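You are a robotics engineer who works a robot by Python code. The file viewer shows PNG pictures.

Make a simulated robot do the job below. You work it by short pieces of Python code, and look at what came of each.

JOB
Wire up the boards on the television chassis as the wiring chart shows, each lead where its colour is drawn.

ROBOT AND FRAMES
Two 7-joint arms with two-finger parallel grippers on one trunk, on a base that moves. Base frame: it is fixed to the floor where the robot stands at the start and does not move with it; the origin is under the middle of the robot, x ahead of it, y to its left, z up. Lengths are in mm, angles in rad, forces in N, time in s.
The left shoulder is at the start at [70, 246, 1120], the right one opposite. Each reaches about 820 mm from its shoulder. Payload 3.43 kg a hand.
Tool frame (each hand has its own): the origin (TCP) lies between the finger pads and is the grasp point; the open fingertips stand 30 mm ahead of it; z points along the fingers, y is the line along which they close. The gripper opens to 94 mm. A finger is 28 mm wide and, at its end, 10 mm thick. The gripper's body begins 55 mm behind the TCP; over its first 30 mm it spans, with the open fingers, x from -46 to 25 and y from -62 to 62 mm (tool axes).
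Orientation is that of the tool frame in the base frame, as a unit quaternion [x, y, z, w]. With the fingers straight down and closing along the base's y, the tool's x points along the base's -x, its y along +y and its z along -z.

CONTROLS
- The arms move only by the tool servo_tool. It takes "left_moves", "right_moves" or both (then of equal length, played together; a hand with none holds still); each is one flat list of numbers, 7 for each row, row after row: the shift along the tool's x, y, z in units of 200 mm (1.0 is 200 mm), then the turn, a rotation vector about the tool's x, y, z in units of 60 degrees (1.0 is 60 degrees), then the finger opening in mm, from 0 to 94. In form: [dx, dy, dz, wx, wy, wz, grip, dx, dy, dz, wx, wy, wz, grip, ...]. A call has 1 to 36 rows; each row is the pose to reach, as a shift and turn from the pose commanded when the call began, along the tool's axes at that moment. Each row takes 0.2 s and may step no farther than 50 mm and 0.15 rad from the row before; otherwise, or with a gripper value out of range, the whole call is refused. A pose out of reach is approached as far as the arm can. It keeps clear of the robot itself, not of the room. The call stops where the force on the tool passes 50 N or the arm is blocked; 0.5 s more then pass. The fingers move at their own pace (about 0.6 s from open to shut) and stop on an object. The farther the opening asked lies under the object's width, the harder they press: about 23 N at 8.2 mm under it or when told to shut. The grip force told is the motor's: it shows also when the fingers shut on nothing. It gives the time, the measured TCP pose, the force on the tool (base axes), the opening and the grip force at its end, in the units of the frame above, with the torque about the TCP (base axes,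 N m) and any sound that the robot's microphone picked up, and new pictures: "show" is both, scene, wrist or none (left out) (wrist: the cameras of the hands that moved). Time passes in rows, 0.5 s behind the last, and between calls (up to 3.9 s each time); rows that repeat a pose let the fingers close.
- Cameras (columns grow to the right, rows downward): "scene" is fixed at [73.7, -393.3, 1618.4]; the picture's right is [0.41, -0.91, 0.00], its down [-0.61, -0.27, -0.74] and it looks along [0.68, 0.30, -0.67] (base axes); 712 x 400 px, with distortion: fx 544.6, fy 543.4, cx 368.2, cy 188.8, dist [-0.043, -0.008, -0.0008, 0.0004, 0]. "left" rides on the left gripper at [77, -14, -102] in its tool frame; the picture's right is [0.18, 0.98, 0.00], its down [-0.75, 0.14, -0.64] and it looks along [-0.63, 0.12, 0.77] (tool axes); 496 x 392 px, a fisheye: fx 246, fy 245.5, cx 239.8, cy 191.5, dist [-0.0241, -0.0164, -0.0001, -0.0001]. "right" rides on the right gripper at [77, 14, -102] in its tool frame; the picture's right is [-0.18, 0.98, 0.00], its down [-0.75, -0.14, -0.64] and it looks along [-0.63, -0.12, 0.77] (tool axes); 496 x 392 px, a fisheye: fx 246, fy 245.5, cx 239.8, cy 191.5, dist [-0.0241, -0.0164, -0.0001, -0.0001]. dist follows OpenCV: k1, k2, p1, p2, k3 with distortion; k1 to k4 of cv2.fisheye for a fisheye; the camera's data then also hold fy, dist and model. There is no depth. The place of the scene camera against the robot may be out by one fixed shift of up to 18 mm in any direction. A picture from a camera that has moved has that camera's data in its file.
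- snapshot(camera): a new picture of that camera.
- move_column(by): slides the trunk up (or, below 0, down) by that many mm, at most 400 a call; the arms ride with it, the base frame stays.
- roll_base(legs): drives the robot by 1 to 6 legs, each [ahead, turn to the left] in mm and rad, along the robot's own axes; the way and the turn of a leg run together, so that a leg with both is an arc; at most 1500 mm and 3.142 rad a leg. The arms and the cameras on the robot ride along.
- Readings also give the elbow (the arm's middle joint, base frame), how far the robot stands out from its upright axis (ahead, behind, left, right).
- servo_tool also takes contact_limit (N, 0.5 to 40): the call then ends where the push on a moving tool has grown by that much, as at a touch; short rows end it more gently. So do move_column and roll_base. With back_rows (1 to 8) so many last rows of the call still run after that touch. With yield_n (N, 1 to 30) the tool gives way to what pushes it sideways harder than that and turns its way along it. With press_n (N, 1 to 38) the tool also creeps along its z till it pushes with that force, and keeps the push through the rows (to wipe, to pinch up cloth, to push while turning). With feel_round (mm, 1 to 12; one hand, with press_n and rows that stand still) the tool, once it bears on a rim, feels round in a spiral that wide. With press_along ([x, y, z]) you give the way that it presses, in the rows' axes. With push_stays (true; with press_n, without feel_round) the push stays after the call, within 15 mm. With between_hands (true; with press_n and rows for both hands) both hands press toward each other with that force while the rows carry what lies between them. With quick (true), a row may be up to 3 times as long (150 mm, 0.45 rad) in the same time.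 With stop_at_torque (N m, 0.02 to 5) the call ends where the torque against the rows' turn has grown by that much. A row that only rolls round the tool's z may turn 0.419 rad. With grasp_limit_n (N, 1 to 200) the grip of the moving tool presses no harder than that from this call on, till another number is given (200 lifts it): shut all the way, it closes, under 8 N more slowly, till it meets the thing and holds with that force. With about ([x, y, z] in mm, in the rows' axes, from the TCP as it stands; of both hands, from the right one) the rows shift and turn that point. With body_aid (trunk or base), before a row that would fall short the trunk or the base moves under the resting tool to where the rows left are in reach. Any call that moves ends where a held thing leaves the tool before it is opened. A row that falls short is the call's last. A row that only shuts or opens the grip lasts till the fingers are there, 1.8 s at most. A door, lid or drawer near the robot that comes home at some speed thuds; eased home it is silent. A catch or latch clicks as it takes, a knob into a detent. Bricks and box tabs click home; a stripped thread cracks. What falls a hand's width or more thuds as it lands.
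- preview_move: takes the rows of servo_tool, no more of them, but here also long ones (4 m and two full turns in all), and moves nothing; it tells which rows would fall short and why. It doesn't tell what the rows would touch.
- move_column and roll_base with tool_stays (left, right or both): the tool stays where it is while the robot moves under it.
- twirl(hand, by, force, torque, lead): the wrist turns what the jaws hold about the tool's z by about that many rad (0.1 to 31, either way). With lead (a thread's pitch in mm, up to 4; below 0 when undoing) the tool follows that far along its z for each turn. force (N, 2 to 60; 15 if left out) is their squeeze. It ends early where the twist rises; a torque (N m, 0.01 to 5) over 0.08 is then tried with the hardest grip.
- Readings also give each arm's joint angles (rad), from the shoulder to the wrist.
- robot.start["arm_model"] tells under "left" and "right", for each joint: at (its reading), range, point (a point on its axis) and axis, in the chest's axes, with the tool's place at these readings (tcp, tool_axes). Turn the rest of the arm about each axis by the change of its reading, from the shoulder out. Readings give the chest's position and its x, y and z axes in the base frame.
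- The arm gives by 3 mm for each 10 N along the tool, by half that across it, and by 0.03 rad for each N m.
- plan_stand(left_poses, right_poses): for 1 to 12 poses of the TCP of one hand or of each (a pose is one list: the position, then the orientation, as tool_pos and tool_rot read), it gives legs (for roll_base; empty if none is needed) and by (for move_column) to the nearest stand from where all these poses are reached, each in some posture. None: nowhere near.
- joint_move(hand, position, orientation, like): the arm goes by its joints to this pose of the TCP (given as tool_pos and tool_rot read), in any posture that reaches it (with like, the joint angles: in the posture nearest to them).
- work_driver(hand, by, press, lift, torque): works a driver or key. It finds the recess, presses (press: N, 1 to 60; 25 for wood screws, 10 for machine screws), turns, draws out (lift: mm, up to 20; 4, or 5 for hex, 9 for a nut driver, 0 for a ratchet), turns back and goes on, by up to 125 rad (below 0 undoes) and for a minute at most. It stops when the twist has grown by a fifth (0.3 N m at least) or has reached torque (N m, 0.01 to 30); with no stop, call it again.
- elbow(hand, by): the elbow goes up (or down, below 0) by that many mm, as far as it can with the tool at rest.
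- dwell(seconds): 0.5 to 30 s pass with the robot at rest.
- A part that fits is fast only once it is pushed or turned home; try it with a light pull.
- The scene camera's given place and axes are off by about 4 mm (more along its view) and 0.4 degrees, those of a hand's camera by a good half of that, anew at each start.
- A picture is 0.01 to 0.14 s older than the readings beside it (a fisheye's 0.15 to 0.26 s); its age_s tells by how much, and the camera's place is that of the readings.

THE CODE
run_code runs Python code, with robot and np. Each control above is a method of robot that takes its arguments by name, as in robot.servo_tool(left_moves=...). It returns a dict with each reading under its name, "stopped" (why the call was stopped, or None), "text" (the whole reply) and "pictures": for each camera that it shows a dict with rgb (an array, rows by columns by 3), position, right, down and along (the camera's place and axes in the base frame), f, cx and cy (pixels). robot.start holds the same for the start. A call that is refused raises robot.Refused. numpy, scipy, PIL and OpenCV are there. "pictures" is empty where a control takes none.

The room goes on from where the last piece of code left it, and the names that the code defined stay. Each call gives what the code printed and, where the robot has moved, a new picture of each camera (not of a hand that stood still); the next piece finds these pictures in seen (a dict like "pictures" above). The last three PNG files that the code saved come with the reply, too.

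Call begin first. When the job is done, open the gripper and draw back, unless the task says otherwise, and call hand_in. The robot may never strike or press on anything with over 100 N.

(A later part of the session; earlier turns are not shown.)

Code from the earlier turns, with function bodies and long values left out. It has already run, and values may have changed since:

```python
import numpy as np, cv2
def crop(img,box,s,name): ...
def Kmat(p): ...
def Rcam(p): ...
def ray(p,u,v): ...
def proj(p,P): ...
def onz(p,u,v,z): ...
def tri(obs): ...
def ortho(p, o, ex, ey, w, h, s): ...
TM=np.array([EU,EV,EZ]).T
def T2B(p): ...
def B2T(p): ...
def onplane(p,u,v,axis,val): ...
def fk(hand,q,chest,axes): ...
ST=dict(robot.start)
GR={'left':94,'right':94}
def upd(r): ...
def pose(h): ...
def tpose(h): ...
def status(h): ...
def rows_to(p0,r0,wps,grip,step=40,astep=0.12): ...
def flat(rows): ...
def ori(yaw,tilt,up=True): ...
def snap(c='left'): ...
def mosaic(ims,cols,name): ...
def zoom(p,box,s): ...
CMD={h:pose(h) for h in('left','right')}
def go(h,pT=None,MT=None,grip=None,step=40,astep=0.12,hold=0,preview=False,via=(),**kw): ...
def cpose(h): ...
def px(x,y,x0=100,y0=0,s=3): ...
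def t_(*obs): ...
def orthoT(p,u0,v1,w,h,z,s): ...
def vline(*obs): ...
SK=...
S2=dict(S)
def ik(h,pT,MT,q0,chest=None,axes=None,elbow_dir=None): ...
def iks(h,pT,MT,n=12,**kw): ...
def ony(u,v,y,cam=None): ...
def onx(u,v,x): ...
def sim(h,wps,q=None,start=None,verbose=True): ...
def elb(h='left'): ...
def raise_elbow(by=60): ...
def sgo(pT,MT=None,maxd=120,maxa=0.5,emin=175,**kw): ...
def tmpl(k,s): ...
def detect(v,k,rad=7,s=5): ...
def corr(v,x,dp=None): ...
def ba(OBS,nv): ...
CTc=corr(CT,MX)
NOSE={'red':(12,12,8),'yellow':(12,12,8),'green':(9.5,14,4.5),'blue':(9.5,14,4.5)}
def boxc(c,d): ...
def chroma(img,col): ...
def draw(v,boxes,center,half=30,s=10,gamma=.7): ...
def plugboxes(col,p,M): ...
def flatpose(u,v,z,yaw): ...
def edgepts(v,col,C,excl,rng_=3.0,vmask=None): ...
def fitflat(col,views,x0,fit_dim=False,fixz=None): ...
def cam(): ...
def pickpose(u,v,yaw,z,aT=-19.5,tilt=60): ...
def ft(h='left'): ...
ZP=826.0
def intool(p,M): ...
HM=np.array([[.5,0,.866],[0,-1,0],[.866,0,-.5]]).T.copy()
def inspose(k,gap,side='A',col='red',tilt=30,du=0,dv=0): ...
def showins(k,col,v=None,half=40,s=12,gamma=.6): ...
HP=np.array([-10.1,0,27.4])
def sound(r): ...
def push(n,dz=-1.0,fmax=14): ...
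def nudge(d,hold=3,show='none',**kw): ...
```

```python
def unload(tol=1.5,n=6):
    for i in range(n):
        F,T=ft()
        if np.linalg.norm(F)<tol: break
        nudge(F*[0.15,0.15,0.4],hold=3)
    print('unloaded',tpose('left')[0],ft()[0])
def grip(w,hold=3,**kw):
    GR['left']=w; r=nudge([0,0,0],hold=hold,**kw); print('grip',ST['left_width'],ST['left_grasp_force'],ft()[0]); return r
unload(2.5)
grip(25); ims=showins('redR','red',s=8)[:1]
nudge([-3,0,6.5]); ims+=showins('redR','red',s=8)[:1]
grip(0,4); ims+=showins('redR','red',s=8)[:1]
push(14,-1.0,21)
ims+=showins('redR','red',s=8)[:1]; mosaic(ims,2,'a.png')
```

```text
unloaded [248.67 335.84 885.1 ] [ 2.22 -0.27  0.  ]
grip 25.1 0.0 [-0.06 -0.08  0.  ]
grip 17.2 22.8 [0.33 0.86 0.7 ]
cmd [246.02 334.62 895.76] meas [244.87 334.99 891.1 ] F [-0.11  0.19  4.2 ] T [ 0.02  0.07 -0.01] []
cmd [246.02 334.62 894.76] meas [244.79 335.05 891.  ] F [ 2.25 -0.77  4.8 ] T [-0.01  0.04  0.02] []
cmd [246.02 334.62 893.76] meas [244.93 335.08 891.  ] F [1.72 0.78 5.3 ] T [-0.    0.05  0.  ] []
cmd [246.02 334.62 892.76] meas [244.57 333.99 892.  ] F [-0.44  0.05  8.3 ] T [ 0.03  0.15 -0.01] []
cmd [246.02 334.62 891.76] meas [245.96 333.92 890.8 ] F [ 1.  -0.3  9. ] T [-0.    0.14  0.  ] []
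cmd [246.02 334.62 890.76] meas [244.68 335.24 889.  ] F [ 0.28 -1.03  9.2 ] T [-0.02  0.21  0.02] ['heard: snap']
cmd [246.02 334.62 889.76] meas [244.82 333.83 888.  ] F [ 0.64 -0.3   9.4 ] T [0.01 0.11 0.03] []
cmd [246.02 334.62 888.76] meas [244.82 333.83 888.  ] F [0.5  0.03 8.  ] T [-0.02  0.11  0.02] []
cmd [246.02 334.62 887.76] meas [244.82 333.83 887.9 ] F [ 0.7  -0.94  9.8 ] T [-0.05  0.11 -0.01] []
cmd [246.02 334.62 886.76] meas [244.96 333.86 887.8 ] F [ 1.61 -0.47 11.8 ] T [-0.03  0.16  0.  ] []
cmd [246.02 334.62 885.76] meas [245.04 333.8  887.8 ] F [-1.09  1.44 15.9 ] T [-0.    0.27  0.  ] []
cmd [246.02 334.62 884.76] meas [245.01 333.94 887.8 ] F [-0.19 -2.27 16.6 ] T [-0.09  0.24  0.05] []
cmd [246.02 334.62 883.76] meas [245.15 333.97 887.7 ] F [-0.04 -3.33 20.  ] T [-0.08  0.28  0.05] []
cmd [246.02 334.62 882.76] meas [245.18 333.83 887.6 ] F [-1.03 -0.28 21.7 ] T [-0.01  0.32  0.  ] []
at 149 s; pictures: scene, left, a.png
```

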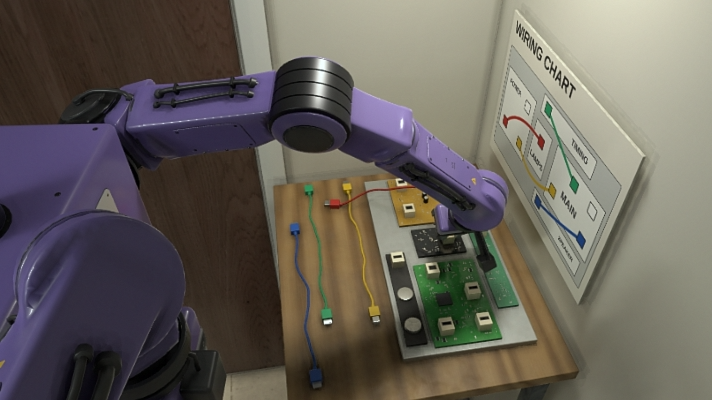

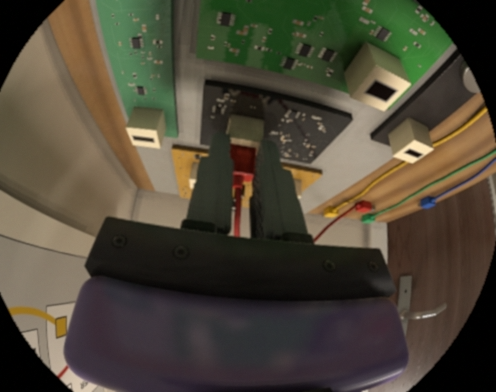

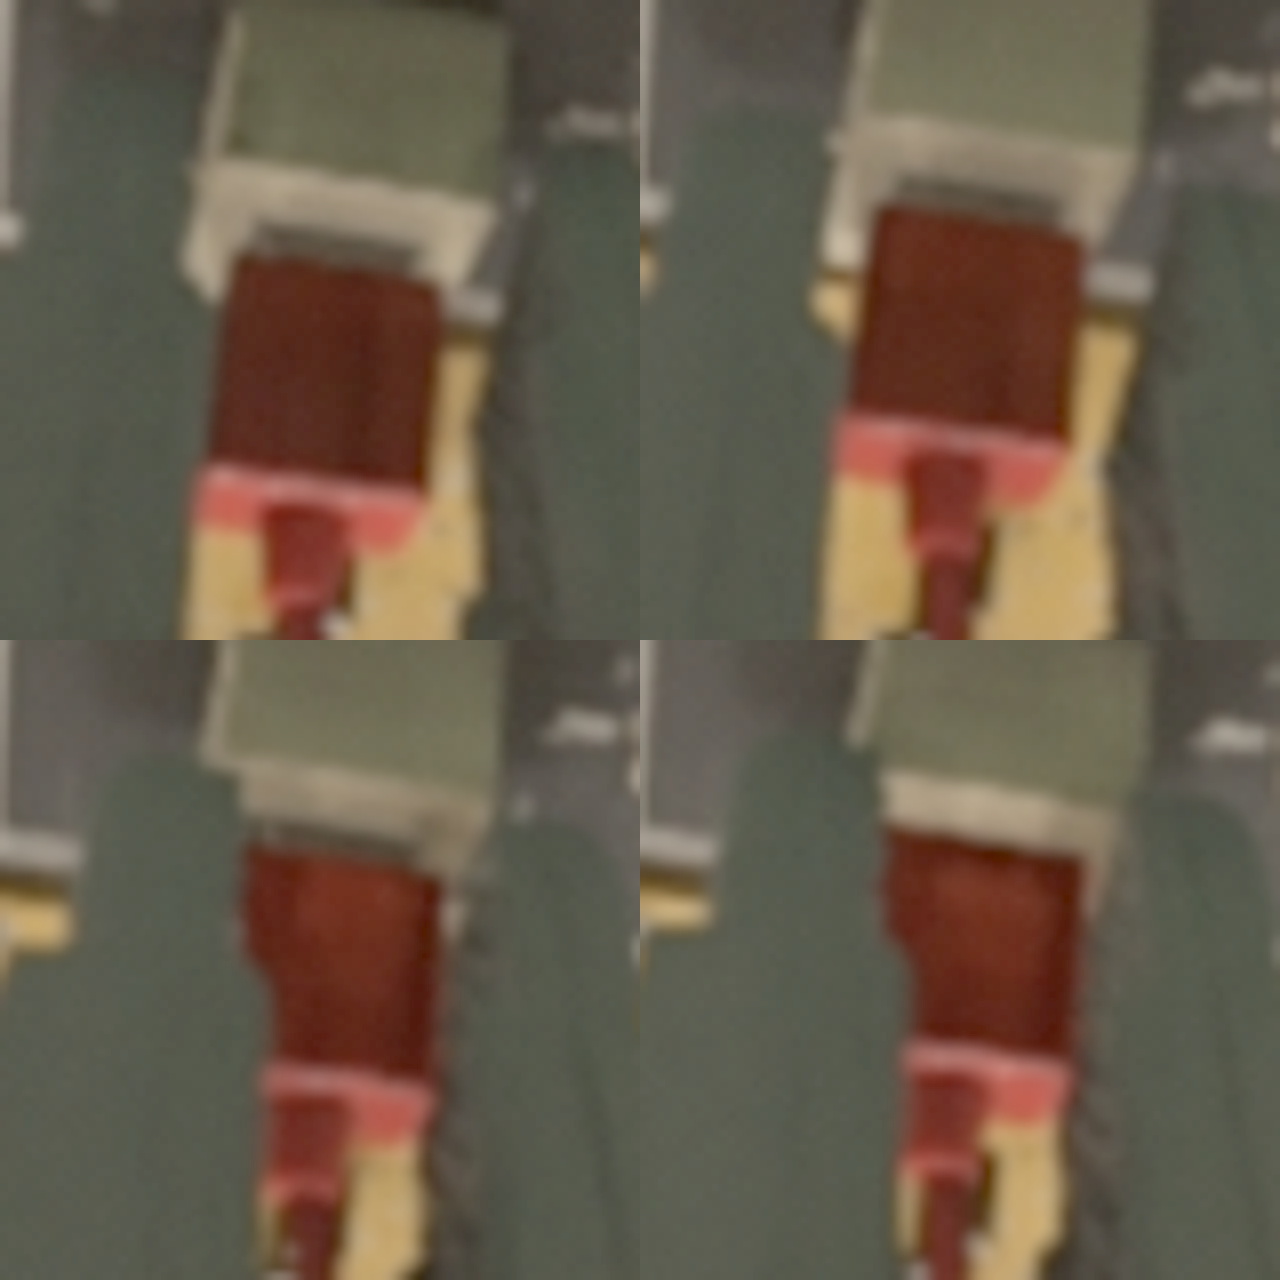

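```python
unload(2.0)
for i in range(3):
    r=nudge([0,0,0.7]); print(tpose('left')[0],ft()[0],sound(r))
    if ft()[0][2]<-2.5: break
nudge([0,0,-1.5]); grip(34); CMD['left']=pose('left')
ims=showins('redR','red',s=8)[:1]
nudge([35,0,40],hold=1); nudge([15,0,40],hold=1); status('left'); ims.append(zoom(snap('scene'),(290,120,490,280),4)); mosaic(ims,2,'a.png')
```

```text
unloaded [244.63 334.08 887.9 ] [ 0.67 -0.44  0.2 ]
[244.54 335.21 889.1 ] [ 1.86 -1.35 -0.2 ] []
[244.45 335.27 888.5 ] [ 1.34 -2.33 -3.6 ] []
grip 33.8 0.0 [ 0.08  0.67 -0.6 ]
left T [294.82 334.91 965.8 ] z [-0.5   0.   -0.86] x [ 0.86 -0.01 -0.5 ] w 33.8 gf 0.1 F [-0.28  1.03 -0.6 ] elb [ 377.   66. 1332.] q [ 2.15 -0.21 -0.16  1.34 -0.01 -1.12  2.28] stop None
at 158 s; pictures: scene, left, a.png
```

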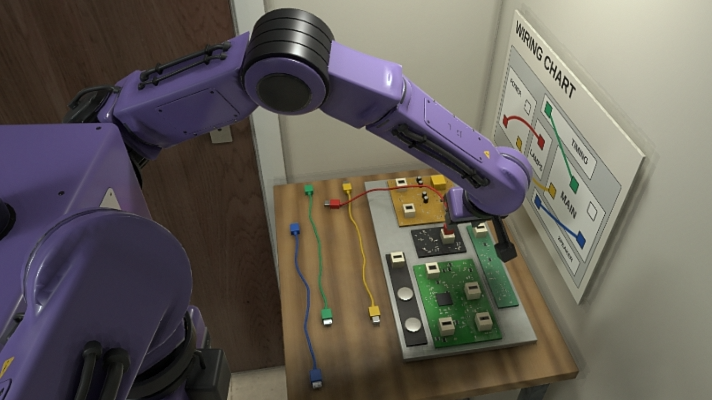

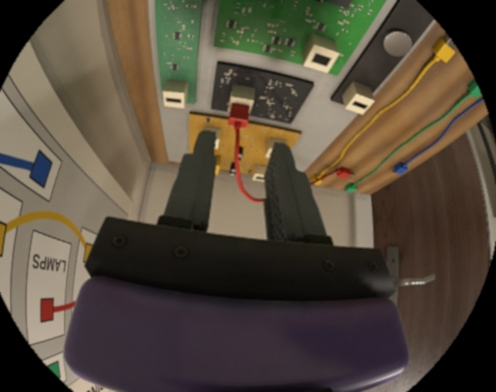

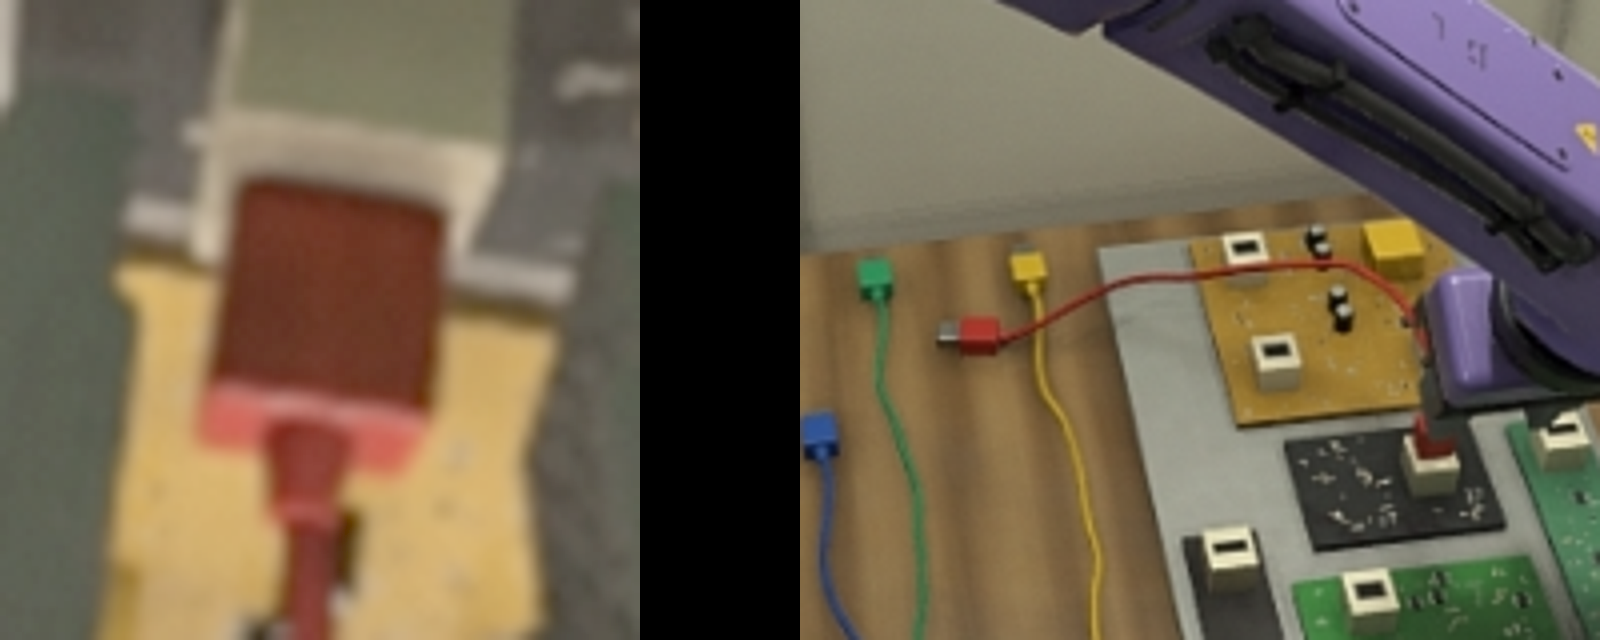

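```python
sgo([290,280,1010],ori(180,10,False),maxa=.3); sgo([230,230,1010],ori(90,0,False),maxa=.4); status('left'); va=cam()
sgo([130,170,980],ori(90,0,False),maxd=60,hold=3,emin=190); status('left'); vb=cam()
y,e,n=fitflat('red',[va,vb],(*B2T(onz(S2,333,203.5,828))[:2],ZP,268),fixz=ZP); print(y,e,n)
p,M=pickpose(y[0],y[1],y[3],848.5,-23); print(p)
sim('left',[([100,160,950],ori(y[3],30)),(p+[0,0,60],M),(p,M)])
mosaic([draw(w,plugboxes('red',*flatpose(*y[:4])),proj(w,T2B(y[:3])),40,8) for w in(va,vb)],2,'a.png')
```

```text
left T [ 229.74  230.96 1010.1 ] z [ 0.  0. -1.] x [ 0. -1. -0.] w 33.8 gf 0.0 F [-0.03 -0.58  0.  ] elb [ 133.  -27. 1396.] q [ 2.69  0.65  0.04  1.9  -0.53 -1.04  0.72] stop None
  elbow [ 133.  -27. 1396.] -> [ 206.  -17. 1426.]
  elbow [ 189.  -24. 1428.] -> [ 220.  -21. 1435.]
left T [129.15 169.95 980.5 ] z [ 0.  0. -1.] x [ 0. -1.  0.] w 33.8 gf 0.1 F [ 0.31 -1.16 -0.9 ] elb [ 181.  -35. 1430.] q [ 2.75  0.4  -0.46  2.02 -0.09 -0.7  -0.03] stop None
[ 79.07 132.91 826.   260.86  20.    18.    11.  ] 0.49852784983523674 61
[ 82.72 155.62 848.5 ]
  sim [100. 160. 950.] q [ 2.36  0.42 -0.34  1.63  0.05 -1.33  0.05] elb [ 191.   42. 1364.] wr [ 115.  254. 1115.] cam [ 112.  143. 1077.]
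  sim [ 82.72 155.62 908.5 ] q [ 1.82  0.39 -0.24  1.11  0.37 -2.03  0.29] elb [ 209.   99. 1238.] wr [ 109.  318. 1004.] cam [ 105.  203. 1026.]
  sim [ 82.72 155.62 848.5 ] q [ 1.61  0.4  -0.18  0.92  0.4  -2.02  0.29] elb [ 208.  101. 1180.] wr [109. 318. 944.] cam [105. 203. 966.]
  min lim 0.26 elb_u 182 wr_u 109 cam_u 105 q6 0.76 err 0.0
at 172 s; pictures: scene, left, a.png
```

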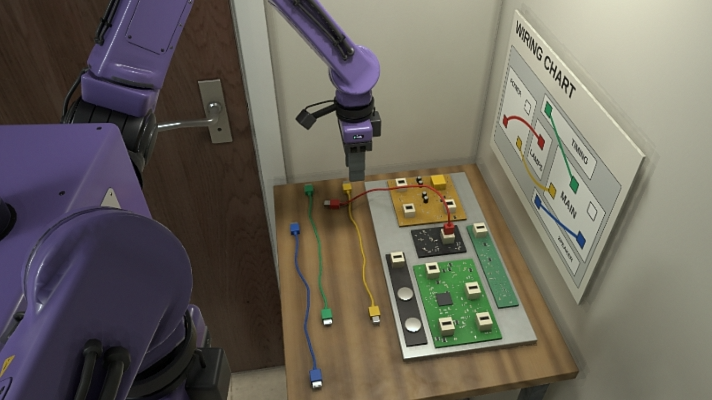

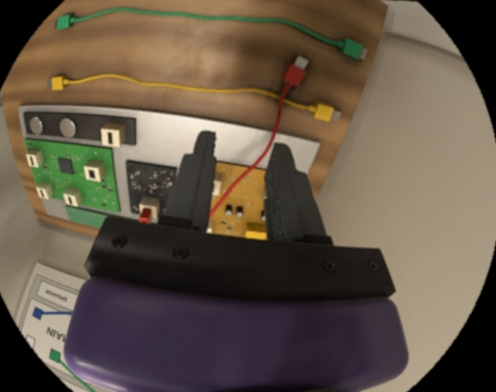

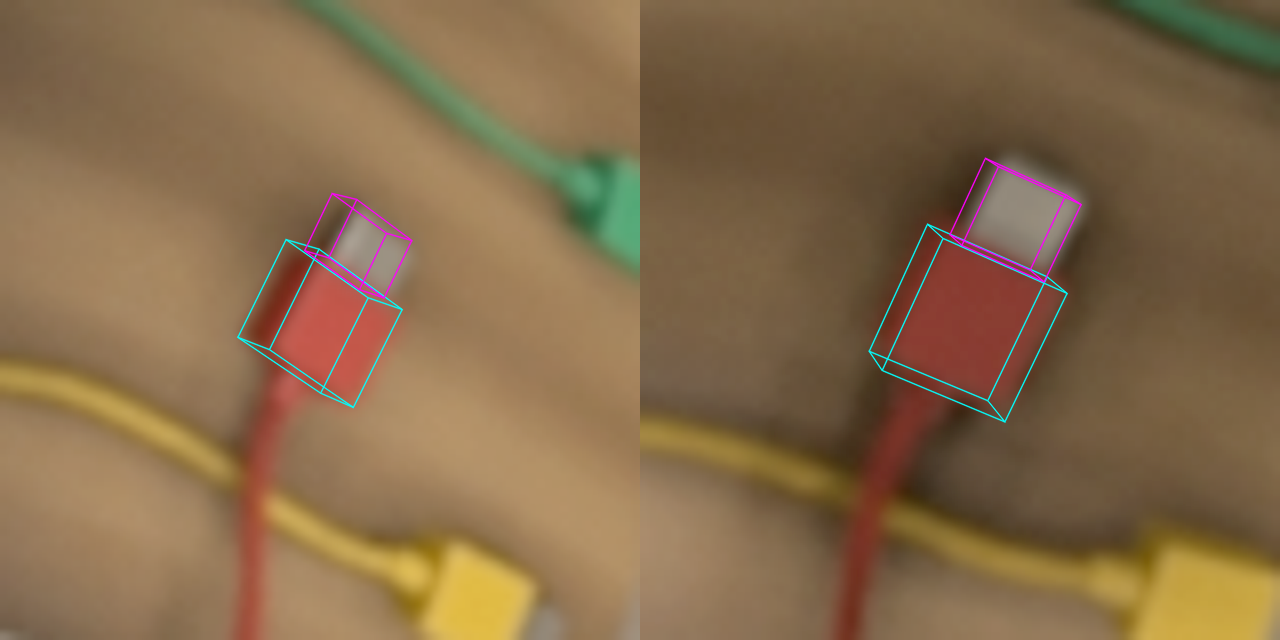

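```python
PL=y.copy()
p,M=pickpose(PL[0],PL[1],PL[3],848.5,-23)
sgo([100,160,965],ori(PL[3],30),maxa=.3); status('left')
sgo(p+[0,0,45],M,maxa=.2,hold=3,step=15); status('left')
v=cam(); y,e,n=fitflat('red',[v],PL[:4],fixz=ZP); print(y,e,n)
mosaic([draw(v,plugboxes('red',*flatpose(*y[:4])),proj(v,T2B(y[:3])),40,8),zoom(snap('scene'),(290,100,490,260),4)],2,'a.png')
```

```text
left T [101.2  159.06 965.4 ] z [-0.08 -0.5  -0.86] x [-0.14 -0.85  0.5 ] w 33.8 gf 0.0 F [0.44 0.31 0.1 ] elb [ 193.   36. 1374.] q [ 2.4   0.4  -0.36  1.65  0.07 -1.36  0.05] stop None
left T [ 82.11 155.4  893.1 ] z [-0.14 -0.85 -0.5 ] x [-0.08 -0.49  0.87] w 33.8 gf 0.0 F [-0.17  0.11  0.9 ] elb [ 212.  104. 1223.] q [ 1.77  0.39 -0.24  1.07  0.38 -2.02  0.28] stop None
[ 79.18 129.72 826.   260.62  20.    18.01  11.  ] 0.42490950148479867 52
at 177 s; pictures: scene, left, a.png
```

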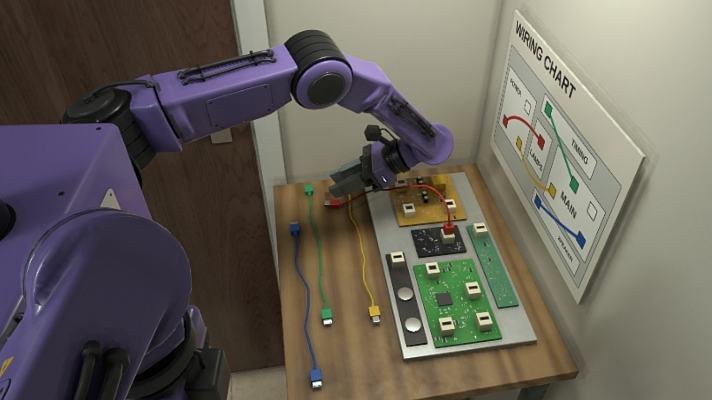

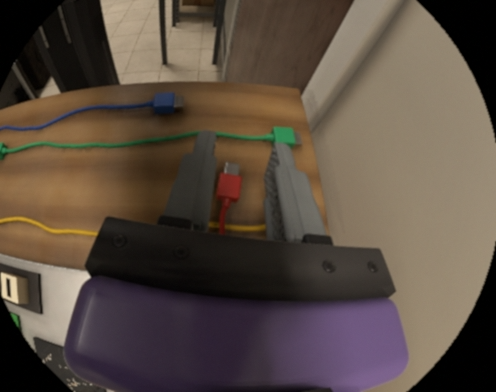

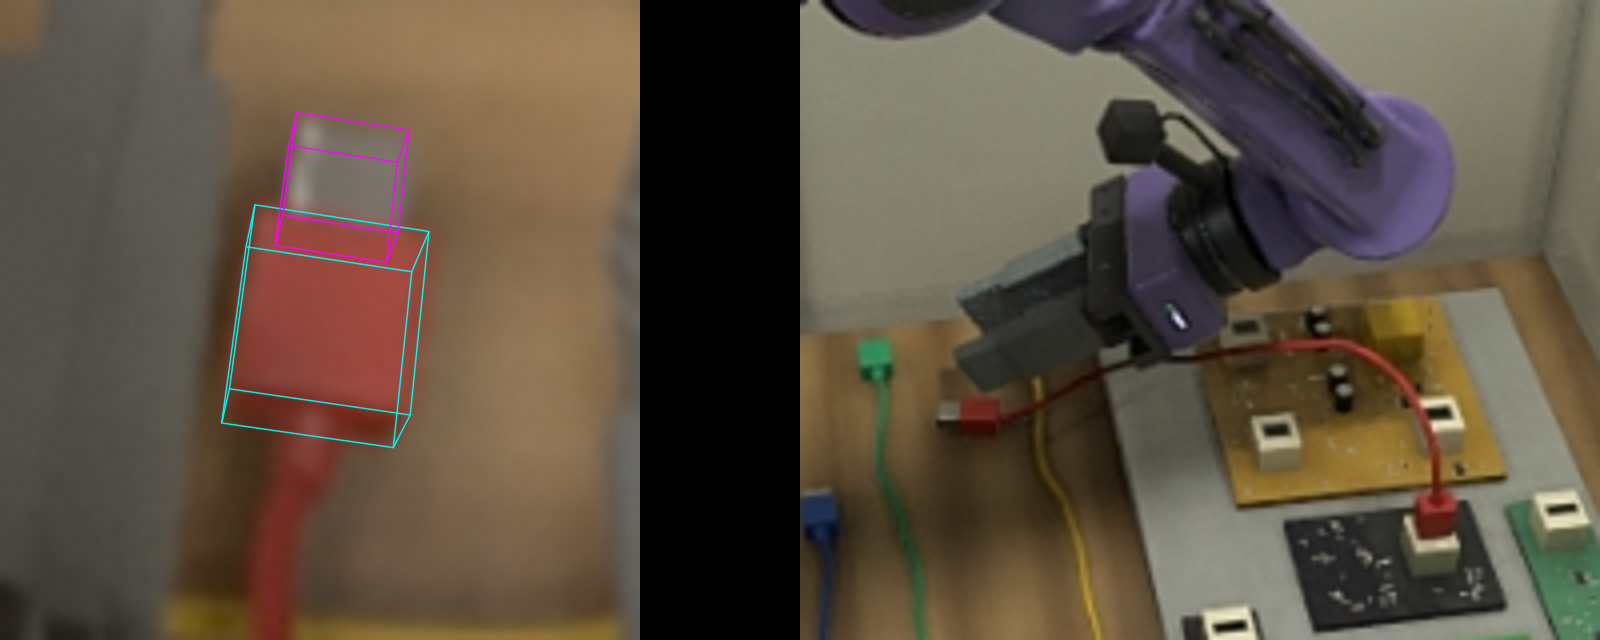

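```python
def seeplug(col,x0,zrel=None):
    v=cam(); z=ZP if zrel is None else B2T(v['position']-Rcam(v)@Rcam(CTc).T@CTc['position'])[2]-zrel
    y,e,n=fitflat(col,[v],(x0[0],x0[1],z,x0[3]),fixz=z)
    tcp=B2T(v['position']-Rcam(v)@Rcam(CTc).T@CTc['position'])
    print('  plug',y[:4],'rms %.2f'%e,n,'rel',y[:3]-tcp)
    return y,y[:3]-tcp,v
def plugim(col,y,v): return draw(v,plugboxes(col,*flatpose(*y[:4])),proj(v,T2B(y[:3])),40,7)
ims=[]
PL=y.copy()
for z in (868,855):
    p,M=pickpose(PL[0],PL[1],PL[3],z,-24); go('left',p,M,step=5,hold=3,show='none'); status('left')
    PL,rel,v=seeplug('red',PL); ims.append(plugim('red',PL,v))
mosaic(ims+[zoom(snap('scene'),(290,120,490,260),3)],3,'a.png')
```

```text
left T [ 82.97 155.79 867.6 ] z [-0.14 -0.85 -0.5 ] x [-0.08 -0.49  0.87] w 33.8 gf 0.0 F [ 0.08  0.67 -0.5 ] elb [ 210.  104. 1199.] q [ 1.68  0.39 -0.21  1.    0.39 -2.01  0.28] stop None
  plug [ 80.09 129.36 826.   258.88] rms 0.30 59 rel [ -4.19 -23.91 -41.15]
left T [ 86.58 152.91 853.6 ] z [-0.17 -0.85 -0.5 ] x [-0.1  -0.49  0.87] w 33.8 gf 0.0 F [0.8  1.03 0.1 ] elb [ 215.  103. 1192.] q [ 1.65  0.38 -0.2   0.99  0.36 -1.97  0.25] stop None
  plug [ 79.32 129.93 826.   258.98] rms 0.33 64 rel [ -6.53 -22.7  -28.54]
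at 180 s; pictures: scene, left, a.png
```

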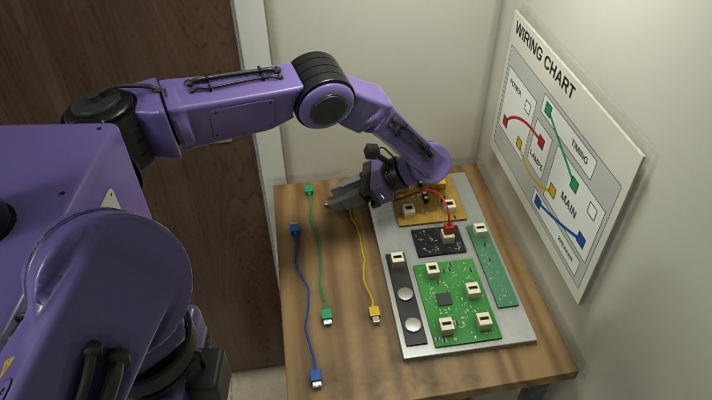

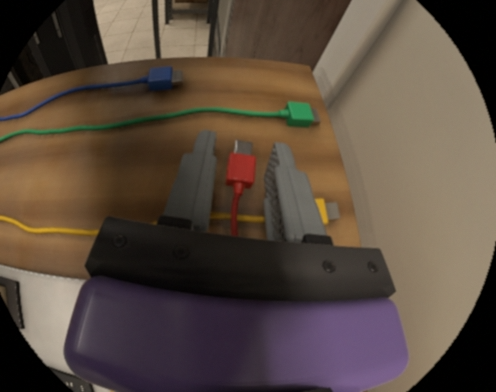

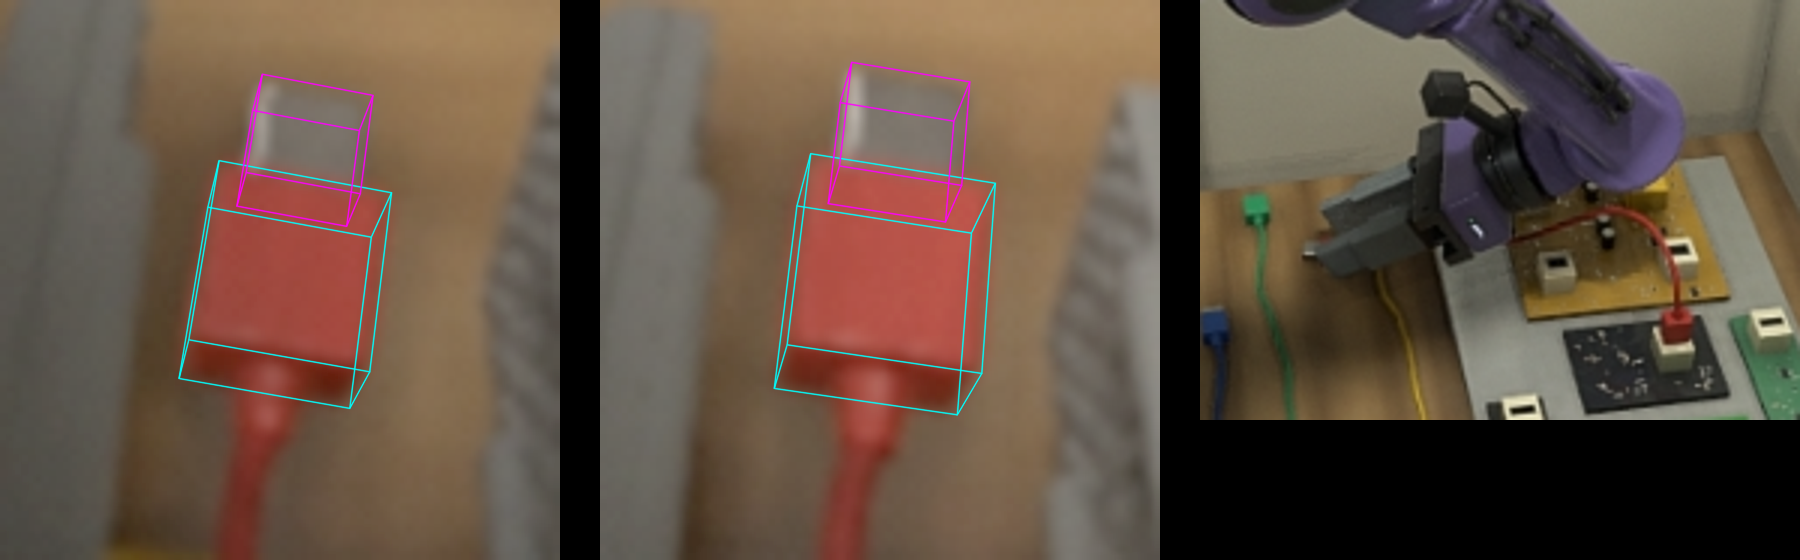

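```python
def touch(maxd=12,lim=2.5):
    r=nudge([0,0,-maxd],step=1.0,hold=0,contact_limit=lim); z=tpose('left')[0][2]
    nudge([0,0,-1.5]); F,T=ft(); print('  touch',r['stopped'] is not None,z,'F',F,'T',T,'lever',np.array([-T[1],T[0]])/max(F[2],.5)*1000)
    nudge([0,0,2.3]); print('  after',tpose('left')[0],ft()[0])
def centre(col,PL,a=24,zrel=22.6):
    y,rel,v=seeplug(col,PL,zrel); ya=np.radians(y[3]); d=rel[:2]-a*np.array([np.cos(ya),np.sin(ya)]); print('  shift',d)
    if np.linalg.norm(d)>0.7: nudge([d[0],d[1],0]); y,rel,v=seeplug(col,y,zrel)
    return y,rel,v
touch()
PL,rel,v=centre('red',PL); status('left')
mosaic([plugim('red',PL,v)],1,'a.png')
```

```text
stopped: stopped in row 12 (left hand): the force on the tool changed by as much as was asked; the 
  touch True 847.1 F [-0.11 -0.53  6.3 ] T [-0.13 -0.03  0.  ] lever [  5.35 -20.67]
  after [ 85.33 153.02 847.1 ] [-0.08  0.42  1.6 ]
  plug [ 79.13 129.13 825.26 259.52] rms 0.28 66 rel [ -6.2  -23.71 -22.6 ]
  shift [-1.84 -0.11]
  plug [ 79.54 129.28 824.28 259.51] rms 0.28 67 rel [ -4.22 -23.35 -22.6 ]
left T [ 82.51 152.01 846.3 ] z [-0.17 -0.85 -0.5 ] x [-0.1  -0.49  0.87] w 33.8 gf 0.0 F [0.22 0.69 0.  ] elb [ 212.  104. 1184.] q [ 1.62  0.38 -0.2   0.96  0.37 -1.97  0.25] stop None
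at 186 s; pictures: scene, left, a.png
```

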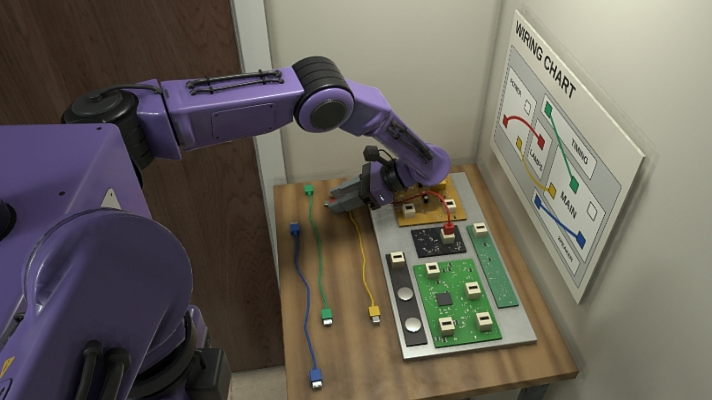

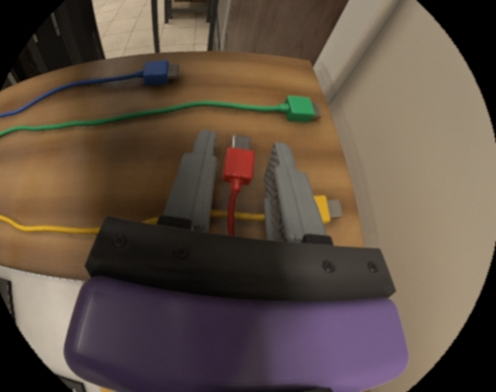

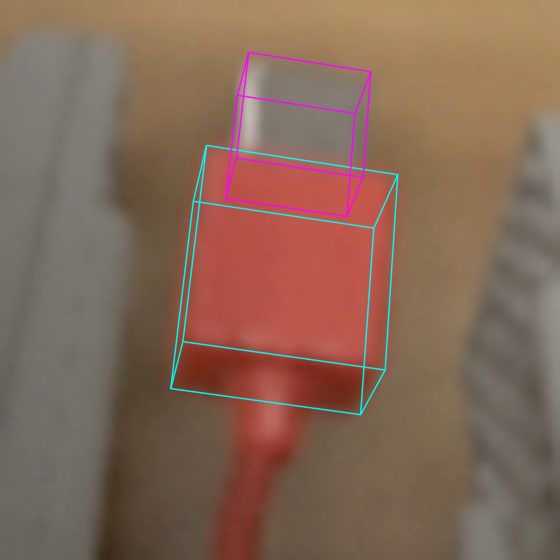

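```python
def setHP(a,h,tilt=60):
    global HP,HM
    t=np.radians(tilt); ax=np.array([np.cos(t),0,np.sin(t)]); up=np.array([np.sin(t),0,-np.cos(t)])
    HM=np.array([ax,np.cross(up,ax),up]).T; HP=a*ax-h*up
def showhand(col,v=None):
    v=v or snap(); c=dict(CTc); c['rgb']=v['rgb']
    return draw(c,plugboxes(col,HP,HM),np.array([241,168]),40,7,.6)
def scn(s=2.3): return zoom(snap('scene'),(260,130,520,400),s)
nudge([0,0,0.5]); grip(0,4); setHP(22.2,22.4); ims=[showhand('red')]
nudge([2,6,35],hold=1,step=10); status('left'); ims.append(showhand('red'))
path=[([105,205,925],ori(259,30,True)),([115,250,940],ori(270,0,True))]
for p,M in path:
    sgo(p,M,maxa=0.3,maxd=80,step=15,astep=.07); status('left'); ims.append(scn())
mosaic(ims,2,'a.png')
```

```text
grip 16.9 23.2 [-0.44 -0.31 -0.1 ]
left T [ 85.73 158.87 882.2 ] z [-0.17 -0.85 -0.5 ] x [-0.1  -0.49  0.87] w 16.9 gf 23.1 F [0.42 0.08 0.3 ] elb [ 215.  105. 1214.] q [ 1.73  0.37 -0.23  1.04  0.37 -2.    0.26] stop None
left T [104.63 206.09 925.3 ] z [-0.1  -0.49 -0.87] x [-0.17 -0.85  0.5 ] w 16.9 gf 23.2 F [ 0.03 -0.5   0.2 ] elb [ 204.   71. 1327.] q [ 2.17  0.39 -0.27  1.41  0.13 -1.4   0.03] stop None
left T [116.57 250.23 939.3 ] z [ 0. -0. -1.] x [-0. -1.  0.] w 16.9 gf 23.4 F [-0.25 -0.56 -0.4 ] elb [ 179.   29. 1376.] q [ 2.43  0.45 -0.33  1.66  0.04 -0.78 -0.07] stop None
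at 195 s; pictures: scene, left, a.png
```

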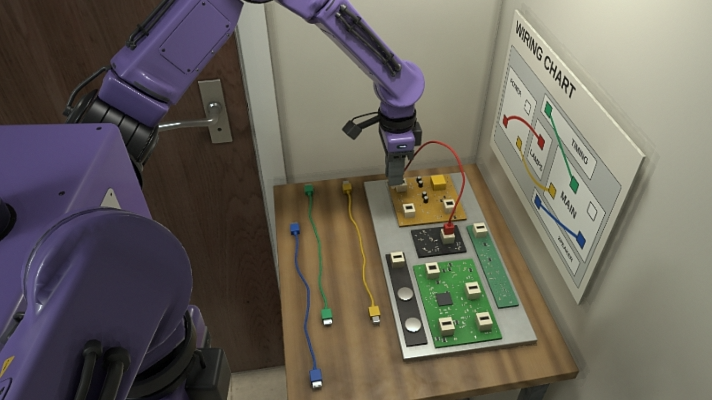

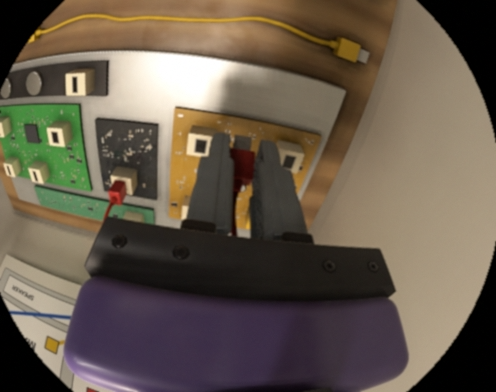

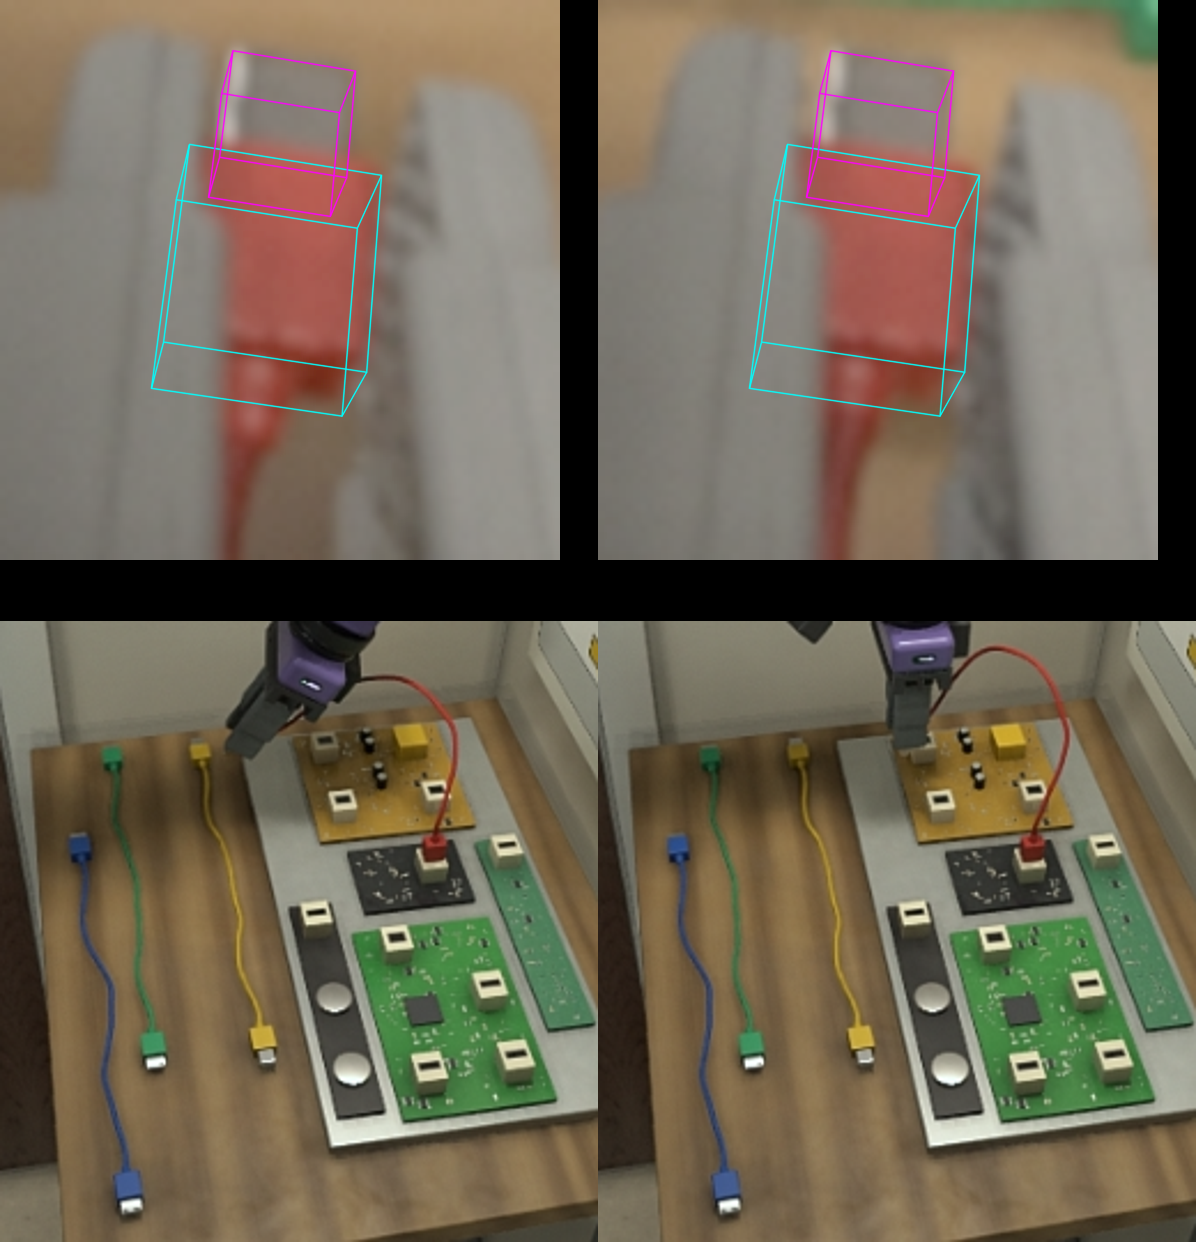

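```python
setHP(23,22.4)
ims=[]
p1,M1=inspose('redL',35)
for p,M in [([115,255,940],ori(135,10,False)),([110,265,935],ori(170,20,False)),(p1,M1)]:
    sgo(p,M,maxa=0.3,maxd=80,step=15,astep=.07); status('left'); ims.append(scn())
p,M=inspose('redL',4); sgo(p,M,step=8,hold=3); status('left')
mosaic(ims,3,'a.png'); mosaic(showins('redL','red',s=8),2,'b.png')
```

```text
left T [115.04 253.88 941.  ] z [-0.12  0.12 -0.98] x [ 0.7  -0.7  -0.17] w 16.9 gf 23.7 F [-0.55 -0.11 -0.9 ] elb [ 246.   43. 1386.] q [ 2.39  0.22 -0.44  1.78  0.29 -0.51  0.46] stop None
left T [109.73 264.71 935.4 ] z [-0.33  0.06 -0.94] x [ 0.93 -0.16 -0.34] w 16.9 gf 22.5 F [-0.67  0.08  0.1 ] elb [ 333.   69. 1343.] q [ 2.19 -0.09 -0.58  1.72  0.54 -0.56  1.07] stop None
left T [ 85.   277.36 933.2 ] z [-0.5   0.01 -0.86] x [ 0.86 -0.   -0.5 ] w 16.9 gf 23.3 F [-0.83  0.55 -0.8 ] elb [ 367.   82. 1300.] q [ 2.   -0.22 -0.72  1.61  0.56 -0.64  1.36] stop None
left T [ 86.59 277.03 905.3 ] z [-0.5   0.01 -0.86] x [ 0.86 -0.01 -0.5 ] w 16.9 gf 22.6 F [-1.17  0.41 -0.4 ] elb [ 364.   92. 1280.] q [ 1.93 -0.2  -0.71  1.57  0.57 -0.6   1.38] stop None
at 206 s; pictures: scene, left, a.png, b.png
```

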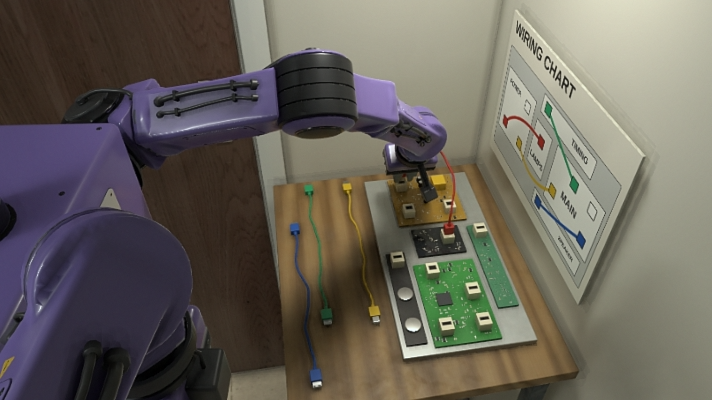

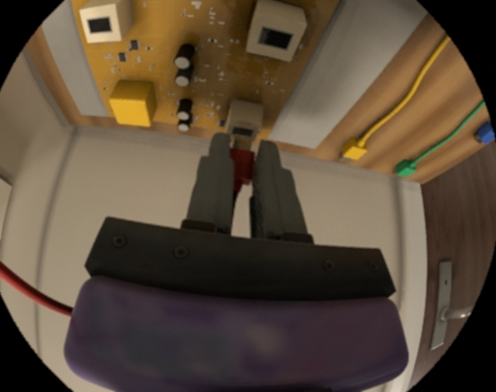

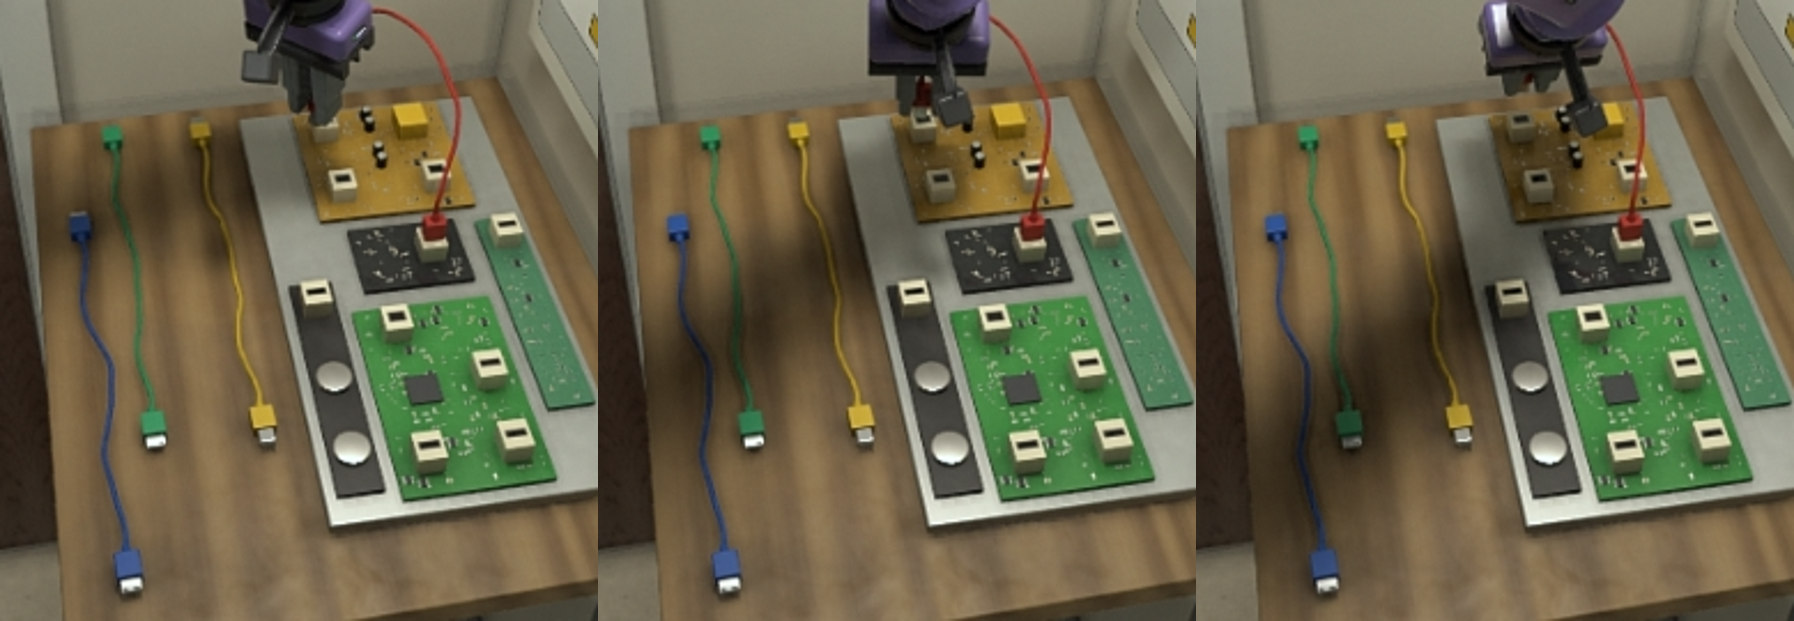

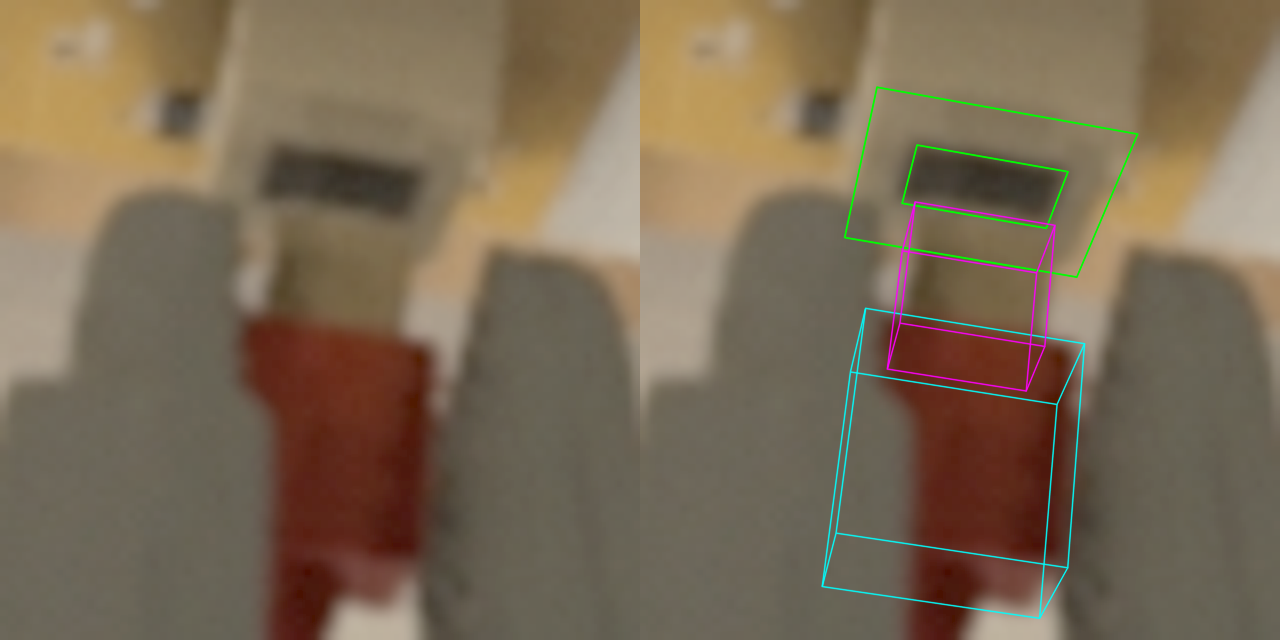

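```python
def depth(k,col):
    p,M=tpose('left'); tip=p+M@(HP+HM[:,0]*(10+NOSE[col][0])); return tip-np.array(SK[k])
def feed(k,col,n,dz=-1.2,fmax=17,rim=6.5):
    snapped=False
    for i in range(n):
        F,T=ft(); lat=np.where(np.abs(F[:2])>1.5,F[:2]*0.15,0)
        r=nudge([lat[0],lat[1],dz]); F,T=ft(); d=depth(k,col); s=sound(r); snapped|=any('snap' in a for a in s)
        print('tip',d,'F',F,'lever %.0f'%(T[1]/max(F[2],1)*1000),s)
        if F[2]>fmax or r['stopped'] or (d[2]>-4.5 and F[2]>rim): break
    return snapped
print(feed('redL','red',26))
mosaic(showins('redL','red',s=8),2,'a.png')
```

```text
tip [-0.49 -0.24  3.04] F [-0.03 -0.22 -0.4 ] lever 39 []
tip [0.53 0.04 2.24] F [-0.89  0.47 -1.2 ] lever -19 []
tip [0.09 0.46 1.04] F [-0.08  0.06 -0.7 ] lever -0 []
tip [-0.36 -0.97  1.24] F [-0.86  1.41  1.5 ] lever 13 []
tip [-0.39 -0.81  1.13] F [-0.29  2.47  3.1 ] lever 27 []
tip [ 0.72  0.53 -2.26] F [-0.48  3.44  3.  ] lever 32 []
tip [-0.11  1.2  -1.35] F [-0.64  1.75  2.8 ] lever 43 []
tip [ 0.78  1.21 -4.74] F [-1.25  1.55  2.8 ] lever 32 []
tip [-0.09  1.05 -5.8 ] F [-0.06  0.64  4.1 ] lever 19 []
tip [-0.09  1.05 -6.  ] F [-0.67  1.16  4.8 ] lever 19 []
tip [-0.03  0.62 -5.57] F [-0.59  1.83  6.  ] lever 26 []
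tip [-0.08  0.72 -6.02] F [-0.17 -0.25  6.9 ] lever 25 []
tip [ 1.45  0.31 -7.52] F [-0.33 -0.5   7.3 ] lever 24 []
tip [ 1.37  0.24 -7.95] F [-1.64  0.6   9.4 ] lever 28 []
tip [ 0.17  1.95 -6.83] F [-0.5   1.05 11.2 ] lever 27 []
tip [ 0.2   1.92 -7.03] F [-1.75 -0.64 12.7 ] lever 26 []
tip [  1.23   0.73 -11.33] F [ 0.84 -0.91  8.8 ] lever 16 ['heard: snap']
tip [  1.34   0.77 -11.84] F [0.55 0.47 9.  ] lever 21 []
tip [  1.31   0.88 -11.85] F [ 0.22 -0.03 13.2 ] lever 20 []
tip [  1.31   0.85 -11.81] F [ 0.5   0.75 14.6 ] lever 20 []
tip [  1.31   0.82 -11.77] F [ 0.52  0.61 16.5 ] lever 18 []
tip [  1.21   0.85 -11.81] F [ 0.25 -0.89 17.8 ] lever 16 []
True
at 225 s; pictures: scene, left, a.png
```

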